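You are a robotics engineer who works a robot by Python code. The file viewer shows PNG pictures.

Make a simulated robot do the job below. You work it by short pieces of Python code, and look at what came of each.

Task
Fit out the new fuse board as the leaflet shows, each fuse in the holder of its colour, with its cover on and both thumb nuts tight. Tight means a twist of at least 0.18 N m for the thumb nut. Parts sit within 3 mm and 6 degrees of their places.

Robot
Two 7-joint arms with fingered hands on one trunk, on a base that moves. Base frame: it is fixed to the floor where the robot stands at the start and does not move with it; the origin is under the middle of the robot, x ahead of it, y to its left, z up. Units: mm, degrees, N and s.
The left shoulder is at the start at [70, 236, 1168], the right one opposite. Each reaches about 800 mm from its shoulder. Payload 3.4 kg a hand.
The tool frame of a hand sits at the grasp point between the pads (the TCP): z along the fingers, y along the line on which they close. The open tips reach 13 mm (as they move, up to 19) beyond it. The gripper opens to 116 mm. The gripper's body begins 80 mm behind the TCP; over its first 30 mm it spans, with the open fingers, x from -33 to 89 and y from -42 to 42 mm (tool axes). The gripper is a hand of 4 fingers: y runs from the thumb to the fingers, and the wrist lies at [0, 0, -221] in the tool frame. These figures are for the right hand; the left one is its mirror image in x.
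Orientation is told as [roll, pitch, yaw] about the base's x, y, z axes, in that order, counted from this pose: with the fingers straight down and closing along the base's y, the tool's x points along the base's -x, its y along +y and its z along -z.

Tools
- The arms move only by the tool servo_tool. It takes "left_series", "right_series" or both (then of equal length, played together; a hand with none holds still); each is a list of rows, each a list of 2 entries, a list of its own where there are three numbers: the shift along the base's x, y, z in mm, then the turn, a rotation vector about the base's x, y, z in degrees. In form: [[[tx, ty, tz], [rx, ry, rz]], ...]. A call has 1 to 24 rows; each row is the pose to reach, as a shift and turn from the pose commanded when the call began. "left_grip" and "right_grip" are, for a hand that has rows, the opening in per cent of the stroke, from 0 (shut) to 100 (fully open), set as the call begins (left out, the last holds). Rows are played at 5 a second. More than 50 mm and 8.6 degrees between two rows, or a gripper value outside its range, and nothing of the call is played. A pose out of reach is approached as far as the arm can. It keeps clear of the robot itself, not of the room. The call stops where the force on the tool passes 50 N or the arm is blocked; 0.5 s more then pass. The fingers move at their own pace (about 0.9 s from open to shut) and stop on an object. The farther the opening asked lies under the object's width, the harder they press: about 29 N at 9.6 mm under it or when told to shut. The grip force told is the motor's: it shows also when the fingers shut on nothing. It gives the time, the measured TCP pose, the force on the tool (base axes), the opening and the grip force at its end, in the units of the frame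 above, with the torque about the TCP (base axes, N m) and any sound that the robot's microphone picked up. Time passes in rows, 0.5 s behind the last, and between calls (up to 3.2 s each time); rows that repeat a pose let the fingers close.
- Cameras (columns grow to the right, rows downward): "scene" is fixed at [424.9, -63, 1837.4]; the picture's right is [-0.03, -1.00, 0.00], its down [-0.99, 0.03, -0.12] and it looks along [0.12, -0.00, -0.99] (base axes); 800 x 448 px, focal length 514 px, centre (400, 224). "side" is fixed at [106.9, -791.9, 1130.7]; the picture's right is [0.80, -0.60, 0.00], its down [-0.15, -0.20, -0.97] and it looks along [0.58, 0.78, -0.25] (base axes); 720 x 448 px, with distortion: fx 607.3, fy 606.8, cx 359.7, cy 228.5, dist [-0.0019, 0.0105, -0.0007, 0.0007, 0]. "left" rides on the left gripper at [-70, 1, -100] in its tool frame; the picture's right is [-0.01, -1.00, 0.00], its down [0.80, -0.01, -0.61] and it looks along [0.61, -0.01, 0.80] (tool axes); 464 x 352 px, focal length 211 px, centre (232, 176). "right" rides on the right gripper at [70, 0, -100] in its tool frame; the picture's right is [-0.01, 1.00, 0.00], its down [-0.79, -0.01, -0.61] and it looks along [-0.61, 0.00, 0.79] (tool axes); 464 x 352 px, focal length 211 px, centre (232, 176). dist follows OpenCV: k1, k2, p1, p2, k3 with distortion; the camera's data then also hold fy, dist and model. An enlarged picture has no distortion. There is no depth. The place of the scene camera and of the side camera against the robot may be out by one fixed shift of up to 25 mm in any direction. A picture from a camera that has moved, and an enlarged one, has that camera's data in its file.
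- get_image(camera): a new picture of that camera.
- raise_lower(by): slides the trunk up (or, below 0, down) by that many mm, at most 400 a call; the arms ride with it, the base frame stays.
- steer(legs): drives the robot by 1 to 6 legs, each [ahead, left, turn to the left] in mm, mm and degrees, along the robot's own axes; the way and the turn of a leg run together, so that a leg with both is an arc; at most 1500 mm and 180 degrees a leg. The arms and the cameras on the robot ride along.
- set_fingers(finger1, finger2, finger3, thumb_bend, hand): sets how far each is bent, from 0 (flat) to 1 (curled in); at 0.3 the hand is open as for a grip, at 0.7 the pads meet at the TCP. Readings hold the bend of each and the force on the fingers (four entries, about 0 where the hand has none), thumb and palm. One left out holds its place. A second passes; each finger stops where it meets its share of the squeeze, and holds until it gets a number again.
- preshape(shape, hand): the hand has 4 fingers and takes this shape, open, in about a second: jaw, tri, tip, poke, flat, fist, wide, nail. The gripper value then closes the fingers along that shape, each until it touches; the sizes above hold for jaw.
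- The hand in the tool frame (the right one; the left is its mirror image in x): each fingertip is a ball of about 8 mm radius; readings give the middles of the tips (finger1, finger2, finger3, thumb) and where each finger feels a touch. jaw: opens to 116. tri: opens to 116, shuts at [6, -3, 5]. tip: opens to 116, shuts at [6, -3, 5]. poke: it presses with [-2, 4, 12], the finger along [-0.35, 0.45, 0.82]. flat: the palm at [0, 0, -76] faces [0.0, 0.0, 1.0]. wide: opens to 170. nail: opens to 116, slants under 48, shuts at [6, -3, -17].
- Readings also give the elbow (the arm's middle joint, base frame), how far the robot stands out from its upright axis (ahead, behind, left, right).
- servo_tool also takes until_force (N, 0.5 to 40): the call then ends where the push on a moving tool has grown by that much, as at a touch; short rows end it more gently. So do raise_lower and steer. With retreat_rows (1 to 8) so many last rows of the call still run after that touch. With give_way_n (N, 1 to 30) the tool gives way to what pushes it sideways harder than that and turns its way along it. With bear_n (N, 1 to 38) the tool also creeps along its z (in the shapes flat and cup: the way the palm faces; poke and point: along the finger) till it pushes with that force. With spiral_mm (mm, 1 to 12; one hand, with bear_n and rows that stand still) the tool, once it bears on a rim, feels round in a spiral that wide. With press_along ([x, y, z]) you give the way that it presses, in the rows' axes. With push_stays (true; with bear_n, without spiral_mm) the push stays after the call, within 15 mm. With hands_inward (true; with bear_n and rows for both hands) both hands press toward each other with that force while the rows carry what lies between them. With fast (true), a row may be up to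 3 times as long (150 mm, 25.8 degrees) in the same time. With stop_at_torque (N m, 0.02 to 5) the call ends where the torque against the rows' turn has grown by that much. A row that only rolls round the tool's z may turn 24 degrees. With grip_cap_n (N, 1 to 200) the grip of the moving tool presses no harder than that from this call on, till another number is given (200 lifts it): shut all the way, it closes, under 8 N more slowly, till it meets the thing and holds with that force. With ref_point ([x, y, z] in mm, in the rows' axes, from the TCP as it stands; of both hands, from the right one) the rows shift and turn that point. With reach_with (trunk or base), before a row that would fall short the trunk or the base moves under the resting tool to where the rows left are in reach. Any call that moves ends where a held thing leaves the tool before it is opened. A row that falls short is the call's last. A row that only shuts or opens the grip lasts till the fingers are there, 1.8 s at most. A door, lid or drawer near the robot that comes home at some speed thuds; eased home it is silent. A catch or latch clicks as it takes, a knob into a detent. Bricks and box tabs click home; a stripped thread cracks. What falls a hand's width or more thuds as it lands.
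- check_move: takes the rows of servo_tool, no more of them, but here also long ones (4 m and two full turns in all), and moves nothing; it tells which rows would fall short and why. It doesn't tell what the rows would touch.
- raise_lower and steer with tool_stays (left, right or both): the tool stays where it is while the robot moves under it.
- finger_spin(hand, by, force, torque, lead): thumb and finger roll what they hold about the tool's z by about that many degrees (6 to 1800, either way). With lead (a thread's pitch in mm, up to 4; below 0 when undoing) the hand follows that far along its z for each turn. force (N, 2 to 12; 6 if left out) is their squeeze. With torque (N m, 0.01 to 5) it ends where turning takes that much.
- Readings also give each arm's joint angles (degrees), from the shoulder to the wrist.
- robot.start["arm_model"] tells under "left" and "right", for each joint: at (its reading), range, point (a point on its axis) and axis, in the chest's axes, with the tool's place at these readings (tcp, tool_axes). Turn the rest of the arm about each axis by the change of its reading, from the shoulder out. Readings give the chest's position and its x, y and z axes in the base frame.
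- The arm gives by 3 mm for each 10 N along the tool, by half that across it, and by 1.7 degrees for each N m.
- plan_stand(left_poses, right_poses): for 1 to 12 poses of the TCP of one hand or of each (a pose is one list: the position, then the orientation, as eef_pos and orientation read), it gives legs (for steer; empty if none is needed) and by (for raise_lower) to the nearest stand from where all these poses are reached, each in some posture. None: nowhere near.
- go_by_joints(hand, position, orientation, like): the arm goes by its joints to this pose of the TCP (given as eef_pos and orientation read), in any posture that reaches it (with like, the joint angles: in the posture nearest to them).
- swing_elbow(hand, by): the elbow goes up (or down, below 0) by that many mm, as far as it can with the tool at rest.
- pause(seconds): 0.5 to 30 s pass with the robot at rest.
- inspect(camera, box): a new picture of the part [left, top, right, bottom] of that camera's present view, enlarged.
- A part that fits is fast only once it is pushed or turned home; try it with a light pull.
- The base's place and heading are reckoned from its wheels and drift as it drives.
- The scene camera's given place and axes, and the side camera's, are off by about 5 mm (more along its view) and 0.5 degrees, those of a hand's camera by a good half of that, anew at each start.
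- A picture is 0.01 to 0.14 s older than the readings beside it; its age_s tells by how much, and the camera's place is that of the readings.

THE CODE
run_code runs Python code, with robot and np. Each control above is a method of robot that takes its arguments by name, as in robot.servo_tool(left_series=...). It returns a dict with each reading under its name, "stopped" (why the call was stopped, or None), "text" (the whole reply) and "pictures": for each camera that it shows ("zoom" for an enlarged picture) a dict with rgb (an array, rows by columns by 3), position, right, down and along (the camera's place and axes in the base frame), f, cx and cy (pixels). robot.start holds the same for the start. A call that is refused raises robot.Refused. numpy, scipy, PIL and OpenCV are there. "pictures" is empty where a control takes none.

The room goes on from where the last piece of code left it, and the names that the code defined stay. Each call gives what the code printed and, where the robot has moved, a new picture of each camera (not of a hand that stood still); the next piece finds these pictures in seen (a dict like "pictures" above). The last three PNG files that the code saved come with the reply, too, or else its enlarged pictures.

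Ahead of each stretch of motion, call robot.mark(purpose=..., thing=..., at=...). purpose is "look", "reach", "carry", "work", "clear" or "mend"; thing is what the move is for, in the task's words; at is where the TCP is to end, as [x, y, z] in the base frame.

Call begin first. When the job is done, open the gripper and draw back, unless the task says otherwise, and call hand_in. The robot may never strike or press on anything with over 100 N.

Request:
begin()

```text
The code runs in /workdir/runs/start0.
clock: 0.0
left_eef_pos: [546.3, 90.7, 997.0]
left_orientation: [0.1, 0.0, 0.0]
left_force: [-0.9, -0.7, 0.7]
left_torque: [0.01, 0.02, 0.01]
left_opening: 115.8
left_gripper_force: 0.0
left_shape: jaw
left_bend: [0.3, 0.3, 0.3, 0.3]
left_finger forces: [0.1, 0.0, 0.0, 0.1, 0.1, 0.0]
left_fingertips: [[-20.0, 65.4, 4.5], [19.5, 65.4, 5.2], [19.6, -65.7, 5.4], [-18.9, -66.8, 4.7]]
left_joint angles: [83.0, 19.5, -69.6, 73.2, -102.0, 105.1, -39.1]
left_elbow: [334.1, 300.9, 1147.8]
right_eef_pos: [387.1, -256.4, 1006.5]
right_orientation: [0.0, 0.1, 0.0]
right_force: [-0.1, 0.1, 0.9]
right_torque: [-0.02, 0.0, 0.01]
right_opening: 116.2
right_gripper_force: 0.1
right_shape: jaw
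right_bend: [0.3, 0.3, 0.3, 0.3]
right_finger forces: [0.1, 0.0, 0.1, 0.1, 0.0, 0.0]
right_fingertips: [[19.3, 65.7, 4.7], [-18.4, 65.6, 4.8], [-18.3, -65.5, 5.5], [19.3, -65.9, 4.6]]
right_joint angles: [55.2, 60.8, -39.0, 124.4, -93.0, 115.1, 145.5]
right_elbow: [205.7, -468.2, 1099.8]
trunk travel left (down, up): [-675.0, 265.0]
robot x, y, heading: [-1.1, 1.4, -0.3]
stands out: [642.0, 263.0, 376.0, 543.0]
chest position: [3.8, -2.1, 1168.4]
chest axes: [[1.0, 0.0, -0.0029], [0.0, 1.0, 0.0008], [0.0029, -0.0008, 1.0]]
at 0 s; pictures: scene, right, left, side
```

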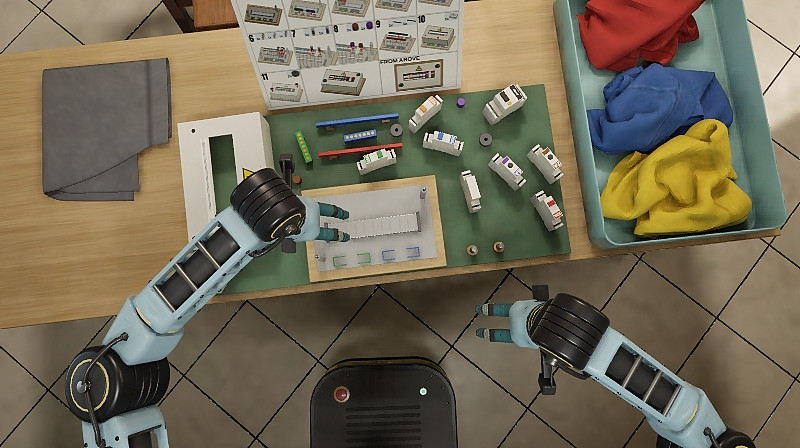

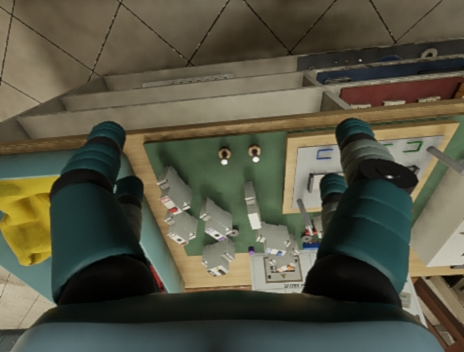

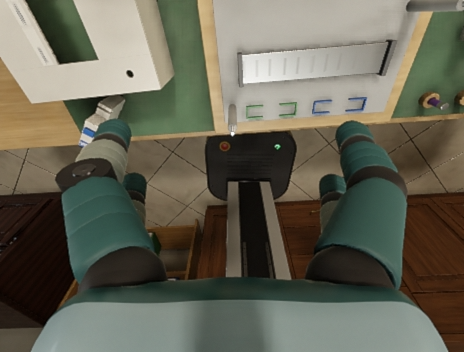

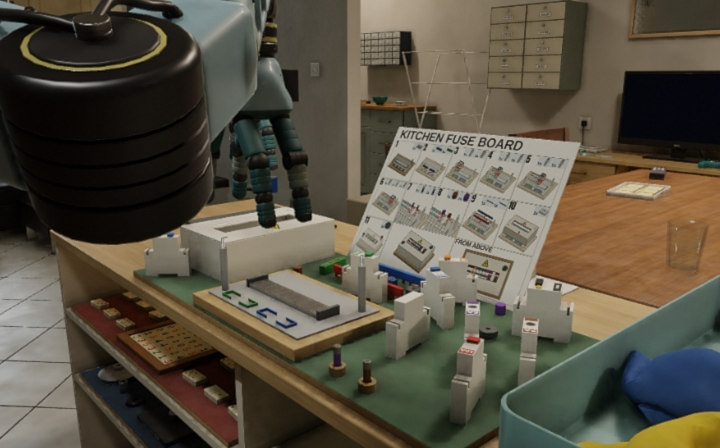

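```python
from PIL import Image
import cv2
def save(p,name):
    Image.fromarray(np.asarray(p['rgb']).astype('uint8')).save(name)
def insp(cam,box,name=None):
    r=robot.inspect(camera=cam,box=box)
    p=r['pictures']['zoom']
    if name: save(p,name)
    return p
print(robot.start.keys())
for k,p in robot.start['pictures'].items():
    print(k,{a:(b if a!='rgb' else b.shape) for a,b in p.items()})
p=insp('side',[345,115,595,315],'a.png'); print(p['rgb'].shape)
p=insp('scene',[225,0,475,120],'b.png'); print(p['rgb'].shape)
```

```text
dict_keys(['stopped', 'text', 'clock', 'left_eef_pos', 'left_orientation', 'left_force', 'left_torque', 'left_opening', 'left_gripper_force', 'left_shape', 'left_bend', 'left_finger forces', 'left_fingertips', 'left_joint angles', 'left_elbow', 'right_eef_pos', 'right_orientation', 'right_force', 'right_torque', 'right_opening', 'right_gripper_force', 'right_shape', 'right_bend', 'right_finger forces', 'right_fingertips', 'right_joint angles', 'right_elbow', 'trunk travel left (down, up)', 'robot x, y, heading', 'stands out', 'chest position', 'chest axes', 'pictures', 'arm_model'])
scene {'position': array([ 424.9,  -63. , 1837.4]), 'right': array([-0.0328, -0.9995,  0.    ]), 'down': array([-0.9916,  0.0325, -0.1249]), 'along': array([ 0.1249, -0.0041, -0.9922]), 'f': 513.5, 'cx': 400.0, 'cy': 224.0, 'age_s': 0.017, 'rgb': (448, 800, 3)}
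right {'position': array([ 318. , -255.8, 1105.2]), 'right': array([9.4e-03, 1.0e+00, 6.0e-04]), 'down': array([ 0.7955, -0.0079,  0.606 ]), 'along': array([ 0.606 , -0.0053, -0.7955]), 'f': 210.7, 'cx': 232.0, 'cy': 176.0, 'age_s': 0.014, 'rgb': (352, 464, 3)}
left {'position': array([ 616.6,   90.7, 1095.3]), 'right': array([ 9.4e-03, -1.0e+00, -7.0e-04]), 'down': array([-0.7938, -0.008 ,  0.6081]), 'along': array([-0.6081, -0.0051, -0.7939]), 'f': 210.7, 'cx': 232.0, 'cy': 176.0, 'age_s': 0.021, 'rgb': (352, 464, 3)}
side {'position': array([ 106.9, -791.9, 1130.7]), 'right': array([ 0.8019, -0.5974,  0.    ]), 'down': array([-0.1491, -0.2001, -0.9684]), 'along': array([ 0.5785,  0.7766, -0.2495]), 'f': 607.3, 'cx': 359.7, 'cy': 228.5, 'fy': 606.8, 'dist': array([-0.0019,  0.0105, -0.0007,  0.0007,  0.    ]), 'model': 'radial', 'age_s': 0.031, 'rgb': (448, 720, 3)}
(450, 720, 3)
(448, 800, 3)
at 0 s; pictures: a.png, b.png
```

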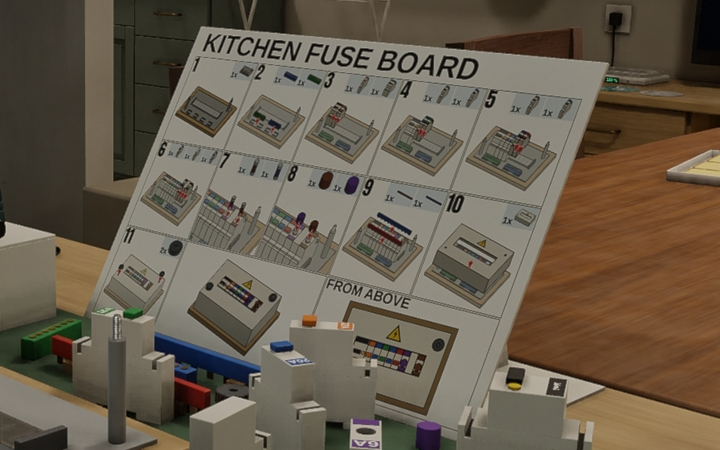

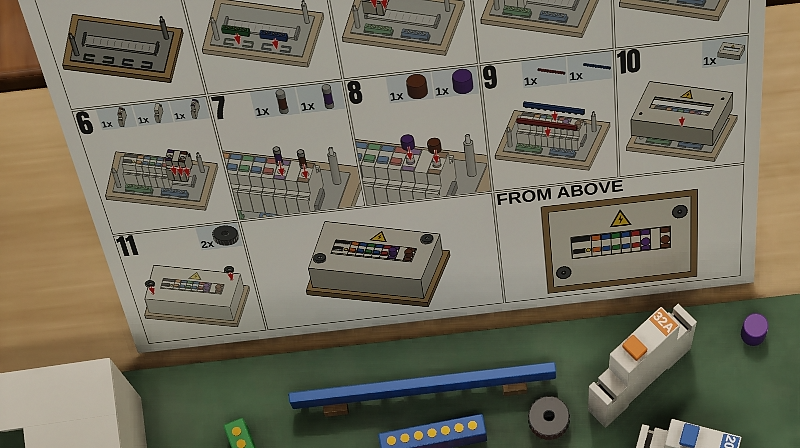

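```python
def tile(ps,name,cols=2):
    ims=[np.asarray(p['rgb']) for p in ps]
    h=max(i.shape[0] for i in ims); w=max(i.shape[1] for i in ims)
    rows=(len(ims)+cols-1)//cols
    out=np.zeros((rows*h,cols*w,3),'uint8')
    for k,i in enumerate(ims):
        out[(k//cols)*h:(k//cols)*h+i.shape[0],(k%cols)*w:(k%cols)*w+i.shape[1]]=i
    Image.fromarray(out).save(name)
ps=[insp('side',b) for b in ([395,135,475,185],[445,140,525,190],[495,145,575,195],[375,172,455,222])]
tile(ps,'a.png')
ps=[insp('side',b) for b in ([425,180,505,230],[480,195,560,245],[350,212,445,272],[445,230,535,286])]
tile(ps,'b.png')
ps=[insp('scene',b) for b in ([380,48,460,98],[305,55,385,105],[290,15,390,71],[370,10,460,60])]
tile(ps,'c.png')
```

```text
at 0 s; pictures: a.png, b.png, c.png
```

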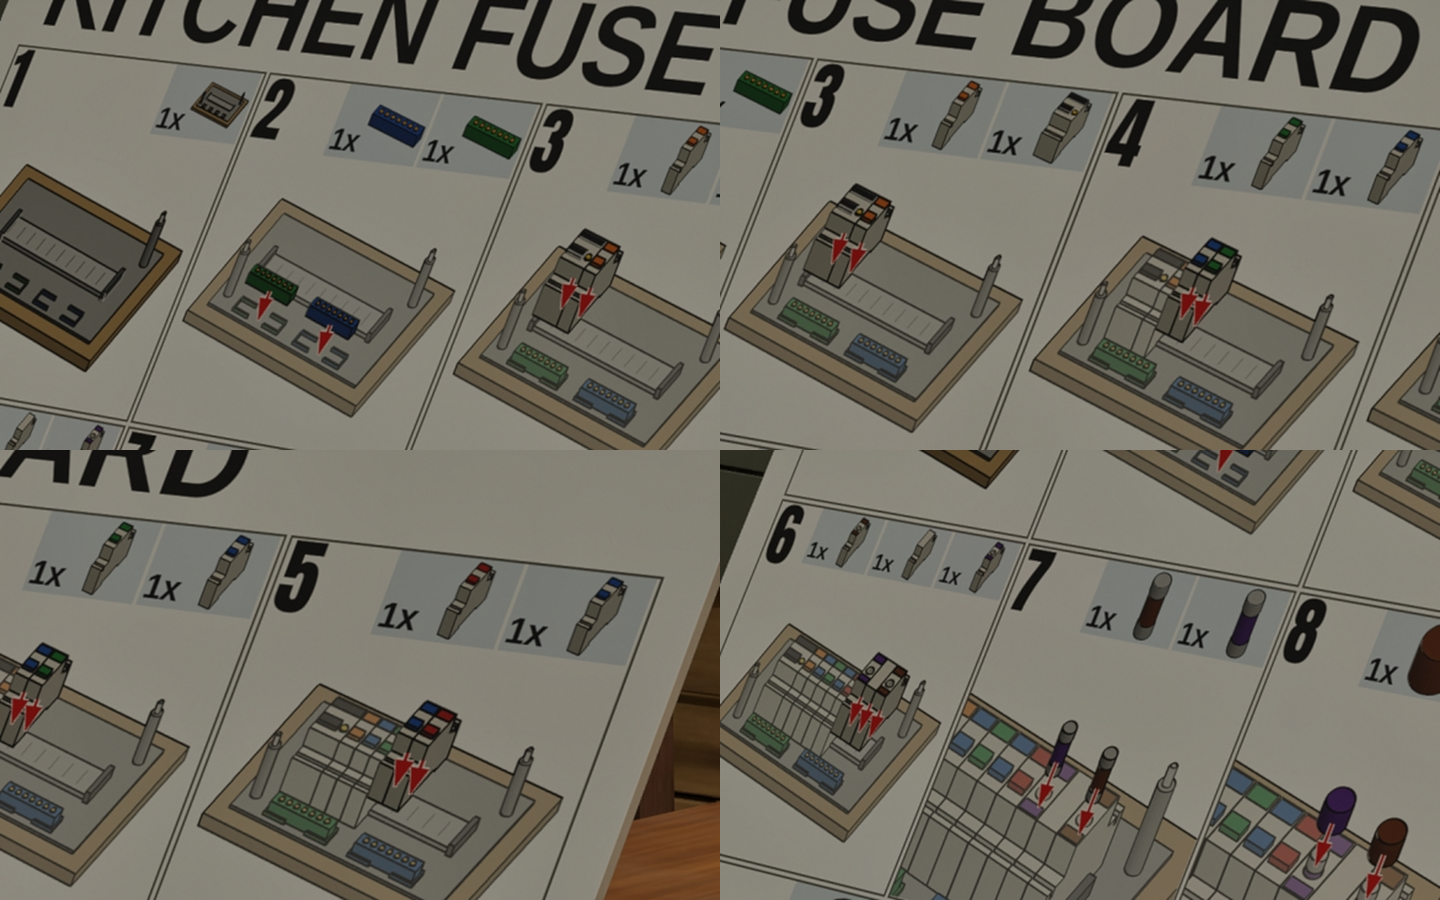

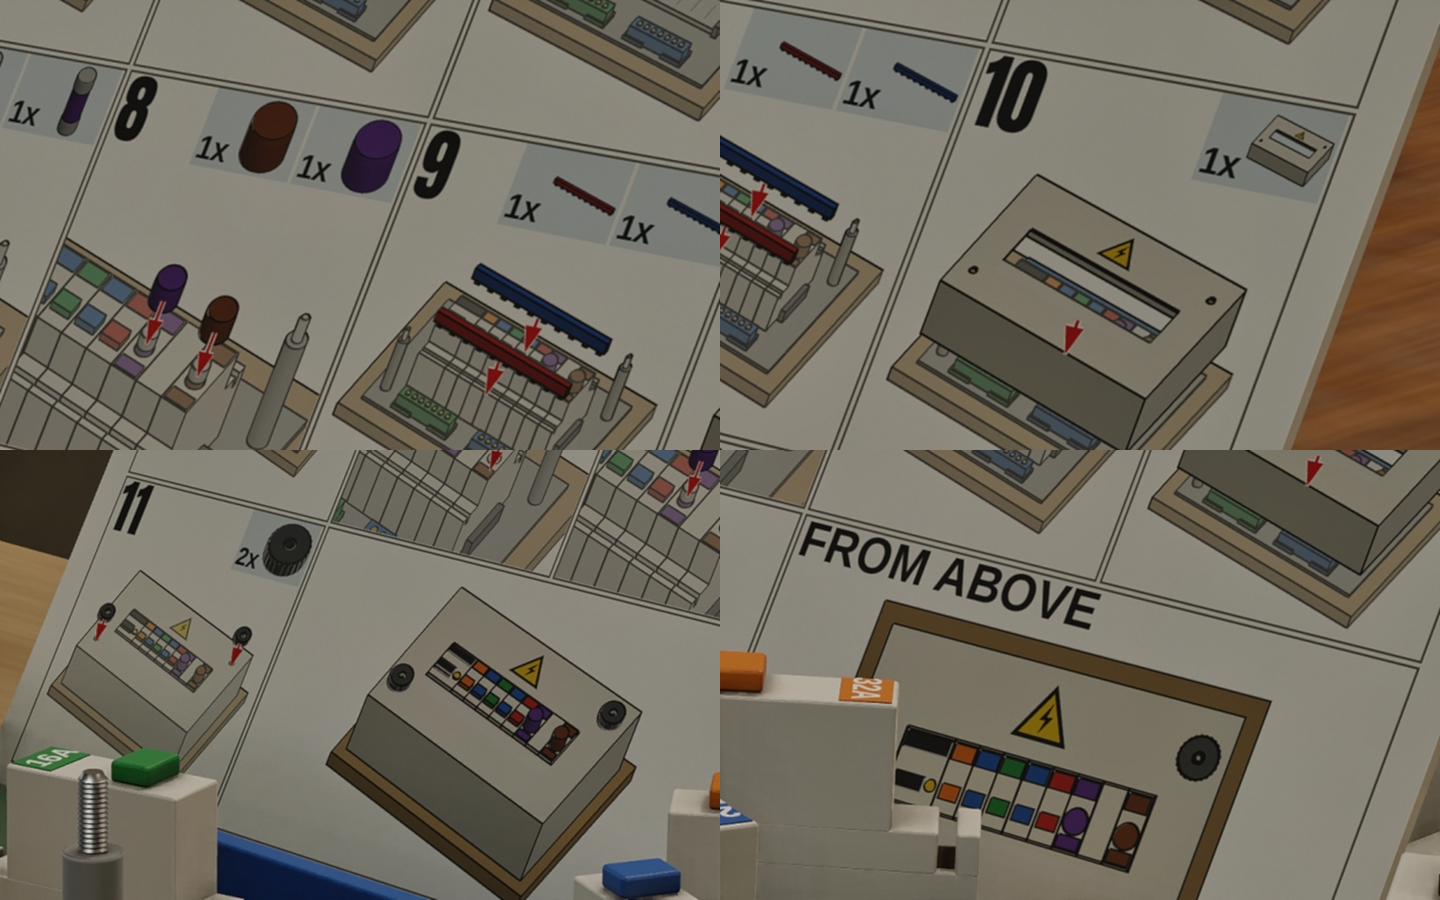

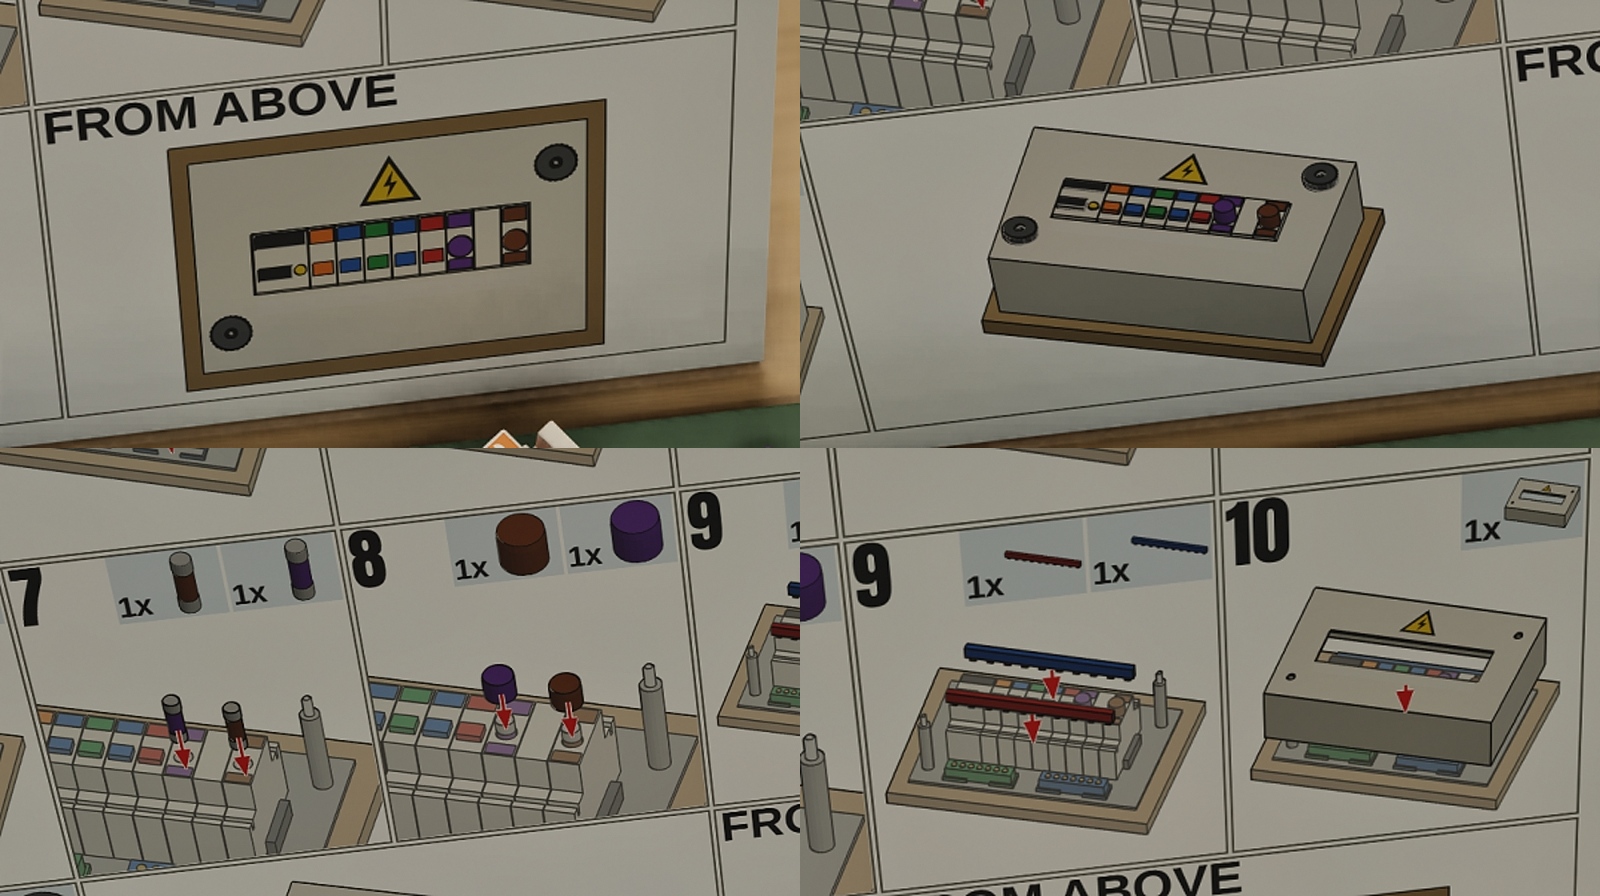

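```python
ps=[insp('scene',b) for b in ([280,100,413,175],[400,78,533,153],[445,135,578,210],[445,190,578,265])]
tile(ps,'a.png')
ps=[insp('scene',b) for b in ([300,170,460,290],[170,105,330,305])]
tile(ps,'b.png')
ps=[insp('side',b) for b in ([190,250,400,380],[310,240,480,345],[380,260,590,430],[130,190,350,330])]
tile(ps,'c.png')
```

```text
at 0 s; pictures: a.png, b.png, c.png
```

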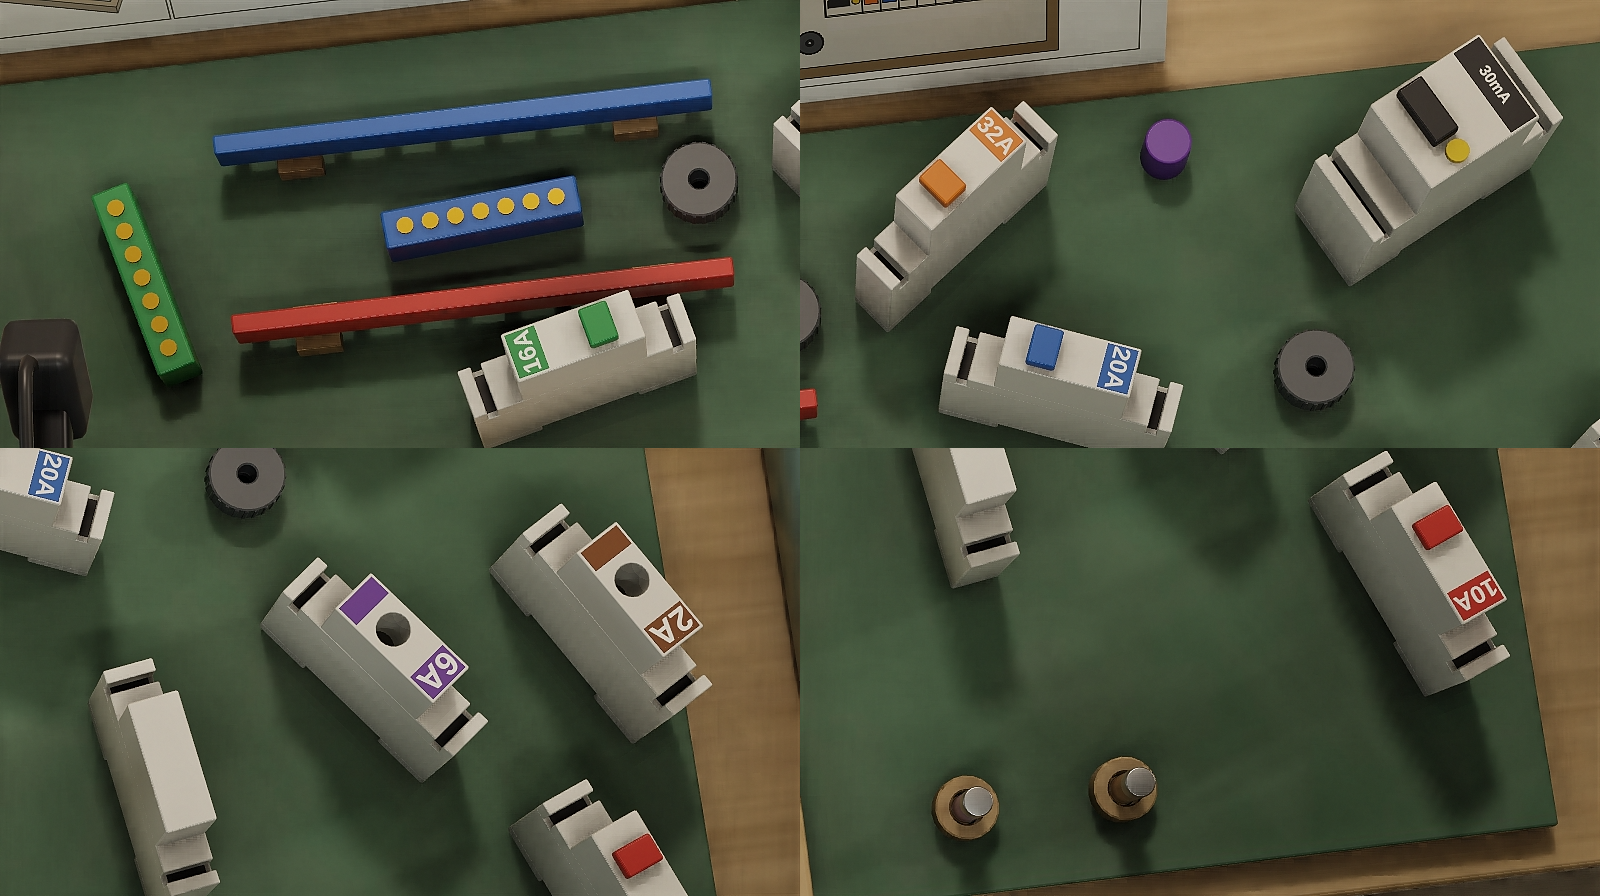

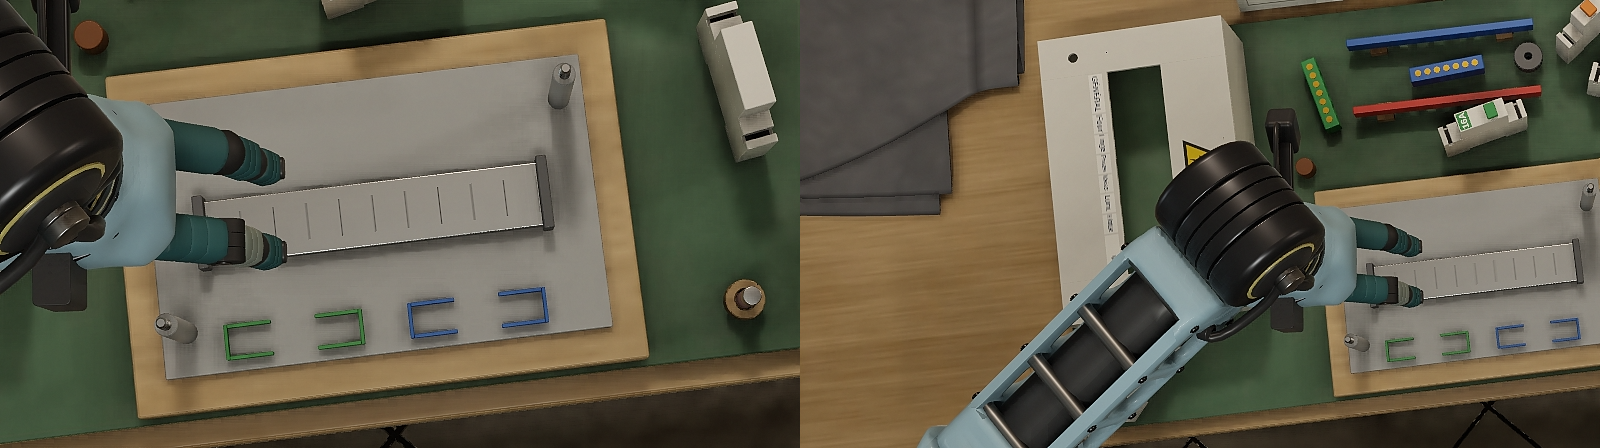

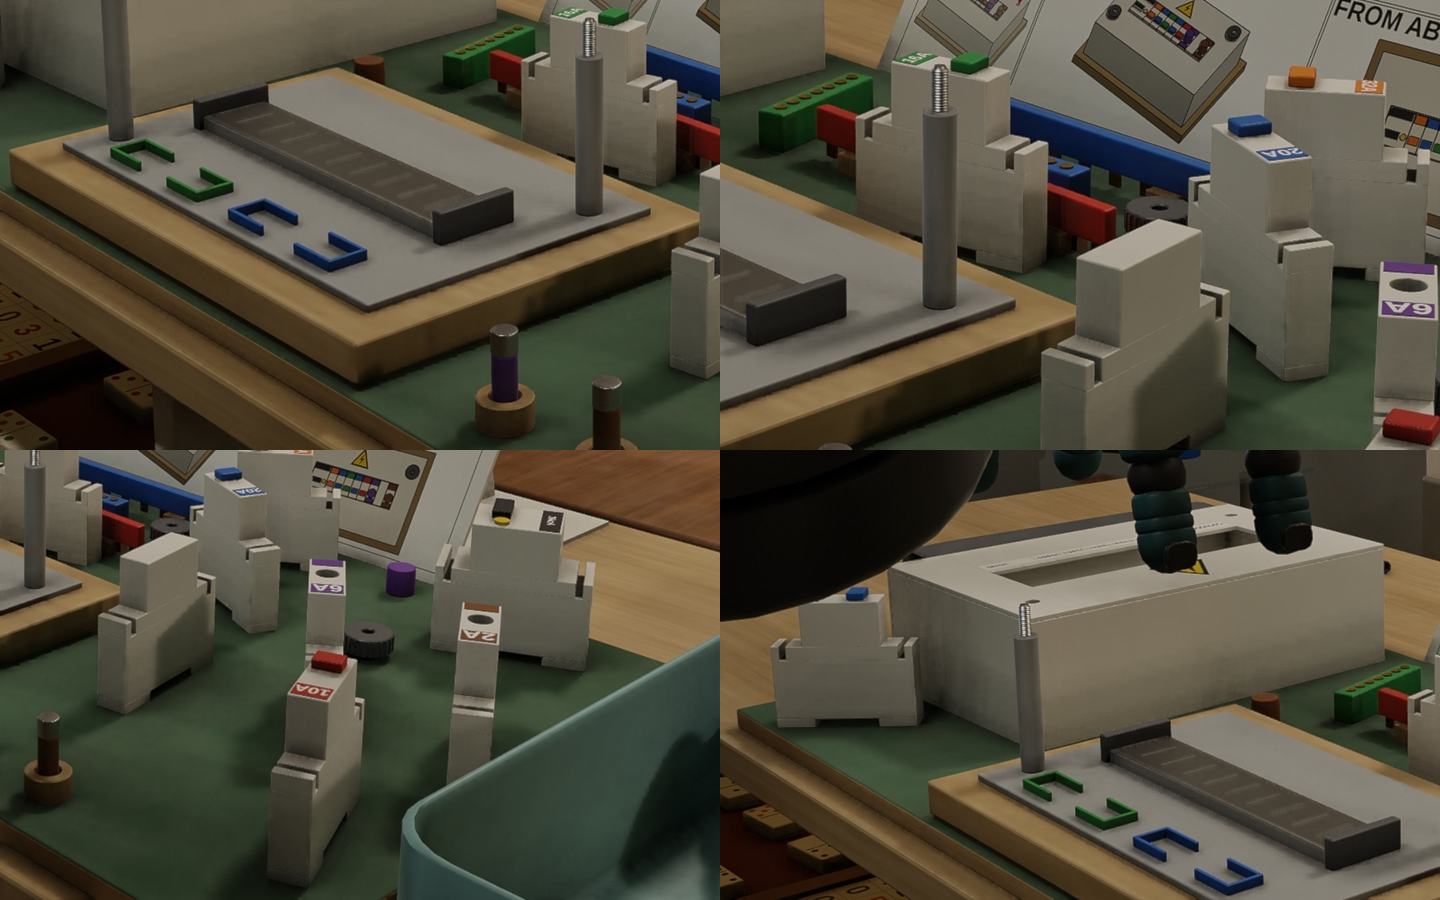

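```python
import time
t=time.time()
p=insp('scene',[280,100,413,175]); print({a:(b if a!='rgb' else b.shape) for a,b in p.items()}, time.time()-t)
p=insp('side',[190,250,400,380]); print({a:(b if a!='rgb' else b.shape) for a,b in p.items()})
p1=insp('left',[200,0,464,200]); print({a:(b if a!='rgb' else b.shape) for a,b in p1.items()})
p2=insp('right',[130,120,330,300]);
p3=insp('left',[0,0,232,176])
p4=insp('right',[270,100,464,280]);
tile([p1,p2,p3,p4],'a.png')
print(robot.start['arm_model'])
print(robot.start['text'])
print([m for m in dir(robot) if not m.startswith('_')])
```

```text
{'position': array([ 424.9,  -63. , 1837.4]), 'right': array([-0.0328, -0.9995,  0.    ]), 'down': array([-0.9916,  0.0325, -0.1249]), 'along': array([ 0.1249, -0.0041, -0.9922]), 'f': 3067.1, 'cx': 719.6, 'cy': 740.7, 'age_s': 0.017, 'rgb': (448, 800, 3)} 1.3223562240600586
{'position': array([ 106.9, -791.9, 1130.7]), 'right': array([ 0.8019, -0.5974,  0.    ]), 'down': array([-0.1491, -0.2001, -0.9684]), 'along': array([ 0.5785,  0.7766, -0.2495]), 'f': 2080.4, 'cx': 581.8, 'cy': -71.9, 'age_s': 0.031, 'rgb': (450, 720, 3)}
{'position': array([ 616.6,   90.7, 1095.3]), 'right': array([ 9.4e-03, -1.0e+00, -7.0e-04]), 'down': array([-0.7938, -0.008 ,  0.6081]), 'along': array([-0.6081, -0.0051, -0.7939]), 'f': 370.4, 'cx': 56.2, 'cy': 309.3, 'age_s': 0.021, 'rgb': (352, 464, 3)}
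{'left': {'at': [83.04, 19.51, -69.61, 73.17, -101.96, 105.12, -39.1], 'range': [[-66.0, 170.0], [-23.0, 147.0], [-147.0, 147.0], [2.0, 144.0], [-164.0, 164.0], [-115.0, 115.0], [-172.0, 172.0]], 'point': [[66.6, 170.1, 0.2], [66.6, 237.0, 0.1], [143.4, 264.4, -9.1], [332.6, 303.0, -21.6], [414.5, 246.8, -1.6], [539.9, 92.3, 52.9], [540.2, 92.2, -2.1]], 'axis': [[0.0, -1.0, 0.0008], [0.1182, 0.0008, 0.993], [-0.936, -0.3339, 0.1117], [0.0048, -0.3292, -0.9443], [-0.608, 0.7487, -0.2641], [0.7757, 0.6311, 0.0033], [-0.0047, 0.0005, 1.0]], 'slides': [False, False, False, False, False, False, False], 'tcp': [541.0, 92.2, -168.5], 'tool_axes': [[-1.0, -0.0006, -0.0047], [-0.0006, 1.0, -0.0005], [0.0047, -0.0005, -1.0]]}, 'right': {'at': [55.24, 60.85, -39.0, 124.44, -92.96, 115.12, 145.53], 'range': [[-66.0, 170.0], [-23.0, 147.0], [-147.0, 147.0], [2.0, 144.0], [-164.0, 164.0], [-115.0, 115.0], [-172.0, 172.0]], 'point': [[66.6, -168.3, 0.4], [66.6, -235.2, 0.5], [99.5, -306.9, -22.2], [201.9, -465.3, -65.6], [275.4, -408.4, -25.4], [380.7, -254.3, 62.5], [380.9, -254.3, 7.5]], 'axis': [[0.0, -1.0, 0.0008], [-0.5678, -0.0006, -0.8232], [0.401, -0.8736, -0.2759], [-0.2015, -0.3779, 0.9037], [0.5102, 0.747, 0.4261], [-0.8246, 0.5657, -0.0044], [0.0047, -0.001, -1.0]], 'slides': [False, False, False, False, False, False, False], 'tcp': [381.7, -254.5, -158.9], 'tool_axes': [[-1.0, -0.0002, -0.0047], [-0.0002, 1.0, -0.001], [0.0047, -0.001, -1.0]]}}
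clock: 0.0
left_eef_pos: [546.3, 90.7, 997.0]
left_orientation: [0.1, 0.0, 0.0]
left_force: [-0.9, -0.7, 0.7]
left_torque: [0.01, 0.02, 0.01]
left_opening: 115.8
left_gripper_force: 0.0
left_shape: jaw
left_bend: [0.3, 0.3, 0.3, 0.3]
left_finger forces: [0.1, 0.0, 0.0, 0.1, 0.1, 0.0]
left_fingertips: [[-20.0, 65.4, 4.5], [19.5, 65.4, 5.2], [19.6, -65.7, 5.4], [-18.9, -66.8, 4.7]]
left_joint angles: [83.0, 19.5, -69.6, 73.2, -102.0, 105.1, -39.1]
left_elbow: [334.1, 300.9, 1147.8]
right_eef_pos: [387.1, -256.4, 1006.5]
right_orientation: [0.0, 0.1, 0.0]
right_force: [-0.1, 0.1, 0.9]
right_torque: [-0.02, 0.0, 0.01]
right_opening: 116.2
right_gripper_force: 0.1
right_shape: jaw
right_bend: [0.3, 0.3, 0.3, 0.3]
right_finger forces: [0.1, 0.0, 0.1, 0.1, 0.0, 0.0]
right_fingertips: [[19.3, 65.7, 4.7], [-18.4, 65.6, 4.8], [-18.3, -65.5, 5.5], [19.3, -65.9, 4.6]]
right_joint angles: [55.2, 60.8, -39.0, 124.4, -93.0, 115.1, 145.5]
right_elbow: [205.7, -468.2, 1099.8]
trunk travel left (down, up): [-675.0, 265.0]
robot x, y, heading: [-1.1, 1.4, -0.3]
stands out: [642.0, 263.0, 376.0, 543.0]
chest position: [3.8, -2.1, 1168.4]
chest axes: [[1.0, 0.0, -0.0029], [0.0, 1.0, 0.0008], [0.0029, -0.0008, 1.0]]
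['Refused', 'start']
at 0 s; pictures: a.png
```

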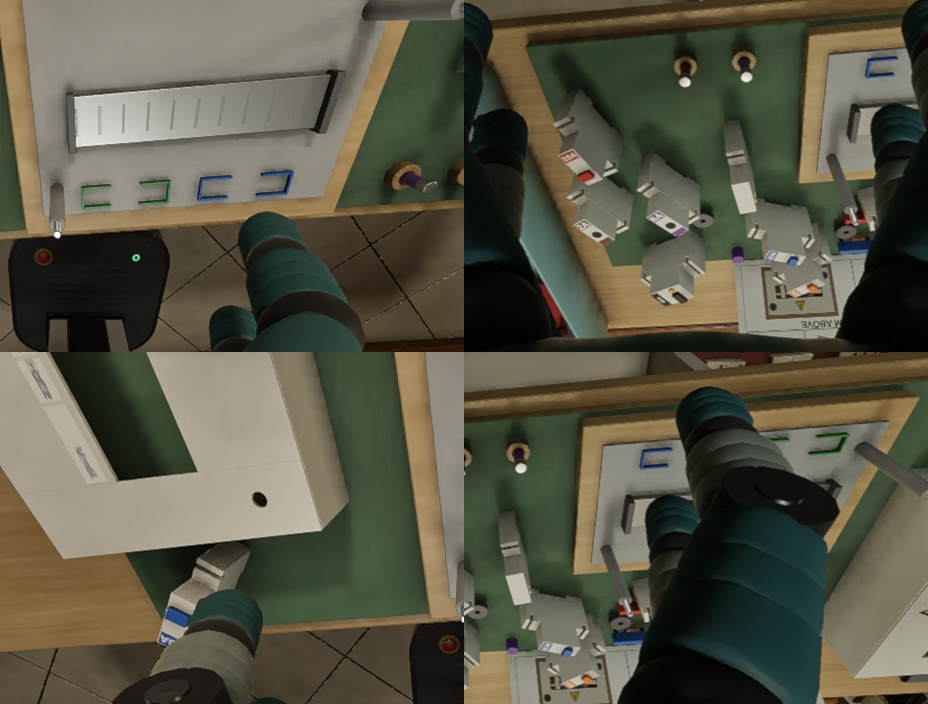

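```python
lib = r'''
import numpy as np, cv2, pickle, time
from PIL import Image, ImageDraw
from scipy.spatial.transform import Rotation as Rot
from scipy.optimize import least_squares
np.set_printoptions(precision=2,suppress=True,linewidth=160)
SIZE={'scene':(800,448),'side':(720,448),'left':(464,352),'right':(464,352)}
def mosaic(robot,cam,box,s=6):
    W,H=SIZE[cam]
    tw=int(W//s); th=int(H//s)
    x0,y0,x1,y1=box
    base=robot.start['pictures'][cam]
    F=base['f']*s; CX=(base['cx']-x0)*s; CY=(base['cy']-y0)*s
    ow,oh=int((x1-x0)*s),int((y1-y0)*s)
    out=np.zeros((oh,ow,3),'uint8')
    nx=int(np.ceil((x1-x0)/(tw-2))); ny=int(np.ceil((y1-y0)/(th-2)))
    xs=np.linspace(x0,max(x0,x1-tw),nx) if nx>1 else [x0]; ys=np.linspace(y0,max(y0,y1-th),ny) if ny>1 else [y0]
    for ya in ys:
        for xa in xs:
            xa=int(round(min(xa,W-tw))); ya=int(round(min(ya,H-th)))
            p=robot.inspect(camera=cam,box=[xa,ya,xa+tw,ya+th])['pictures']['zoom']
            k=F/p['f']
            # continuous coords: pixel centre i is at i+0.5
            M=np.array([[k,0,CX-k*p['cx']+0.5*k-0.5],[0,k,CY-k*p['cy']+0.5*k-0.5]])
            im=cv2.warpAffine(np.asarray(p['rgb']),M,(ow,oh),flags=cv2.INTER_CUBIC,borderMode=cv2.BORDER_REPLICATE)
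            m=cv2.warpAffine(np.ones(p['rgb'].shape[:2],'uint8'),M,(ow,oh),flags=cv2.INTER_NEAREST)>0
            out[m]=im[m]
    return dict(rgb=out,position=np.array(p['position'],float),right=np.array(p['right'],float),down=np.array(p['down'],float),along=np.array(p['along'],float),f=F,cx=CX,cy=CY,cam=cam)
def crop(p,box,k=1.0):
    x0,y0,x1,y1=box
    M=np.array([[k,0,-k*x0+0.5*k-0.5],[0,k,-k*y0+0.5*k-0.5]],float)
    q=dict(p); q['rgb']=cv2.warpAffine(np.asarray(p['rgb']),M,(int((x1-x0)*k),int((y1-y0)*k)),flags=cv2.INTER_CUBIC)
    q['f']=p['f']*k; q['cx']=(p['cx']-x0)*k; q['cy']=(p['cy']-y0)*k
    return q
def camR(p):
    R=np.array([p['right'],p['down'],p['along']],float).T
    u,_,v=np.linalg.svd(R); return u@v
def proj(p,X):
    X=np.atleast_2d(np.asarray(X,float)); c=(X-p['position'])@camR(p)
    return np.c_[p['cx']+p['f']*c[:,0]/c[:,2],p['cy']+p['f']*c[:,1]/c[:,2]]
def ray(p,uv):
    d=camR(p)@np.array([(uv[0]-p['cx'])/p['f'],(uv[1]-p['cy'])/p['f'],1.]); return d/np.linalg.norm(d)
def onz(p,uv,z):
    d=ray(p,uv); return p['position']+d*(z-p['position'][2])/d[2]
def tri(obs):
    A=np.zeros((3,3)); b=np.zeros(3)
    for p,uv in obs:
        d=ray(p,uv); M=np.eye(3)-np.outer(d,d); A+=M; b+=M@p['position']
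    X=np.linalg.solve(A,b)
    return X,[float(np.linalg.norm(np.cross(X-p['position'],ray(p,uv)))) for p,uv in obs]
def gam(rgb,g=0.7):
    return (255*(np.asarray(rgb)/255.)**g).astype('uint8')
def sv(p,name,g=1.0):
    Image.fromarray(gam(p['rgb'] if isinstance(p,dict) else p,g)).save(name)
def tile(ps,name,cols=2,g=1.0):
    ims=[np.asarray(p['rgb'] if isinstance(p,dict) else p) for p in ps]
    h=max(i.shape[0] for i in ims); w=max(i.shape[1] for i in ims)
    rows=(len(ims)+cols-1)//cols
    out=np.zeros((rows*h,min(cols,len(ims))*w,3),'uint8')
    for k,i in enumerate(ims):
        out[(k//cols)*h:(k//cols)*h+i.shape[0],(k%cols)*w:(k%cols)*w+i.shape[1]]=i
    Image.fromarray(gam(out,g)).save(name)
'''
open('lib1.py','w').write(lib); exec(lib)
t=time.time()
S0=mosaic(robot,'scene',[170,70,580,300],6); print(time.time()-t)
sv(crop(S0,[0,0,2460,1380],0.6),'a.png')
```

```text
25.793577194213867
at 0 s; pictures: a.png
```

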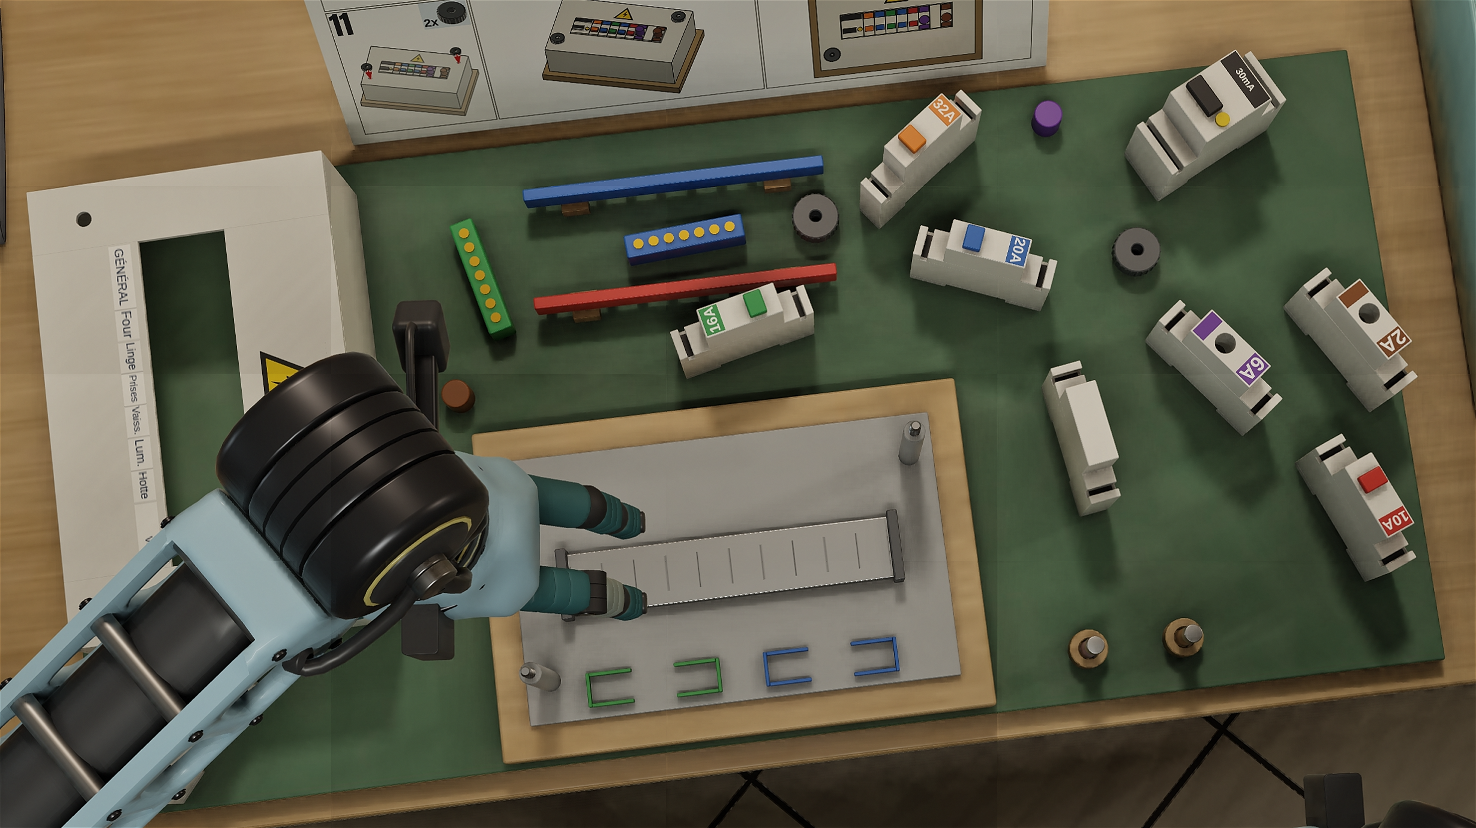

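```python
t=time.time()
D0=mosaic(robot,'side',[130,195,610,440],6); print(time.time()-t)
L0=mosaic(robot,'left',[0,0,464,170],4); print(time.time()-t)
R0=mosaic(robot,'right',[130,120,464,300],5); print(time.time()-t)
pickle.dump((S0,D0,L0,R0),open('start.pkl','wb'))
sv(crop(D0,[0,0,2880,1470],0.55),'a.png',0.8)
sv(L0,'b.png',0.8); sv(R0,'c.png',0.8)
```

```text
37.67742729187012
46.1407208442688
57.02586317062378
at 0 s; pictures: a.png, b.png, c.png
```

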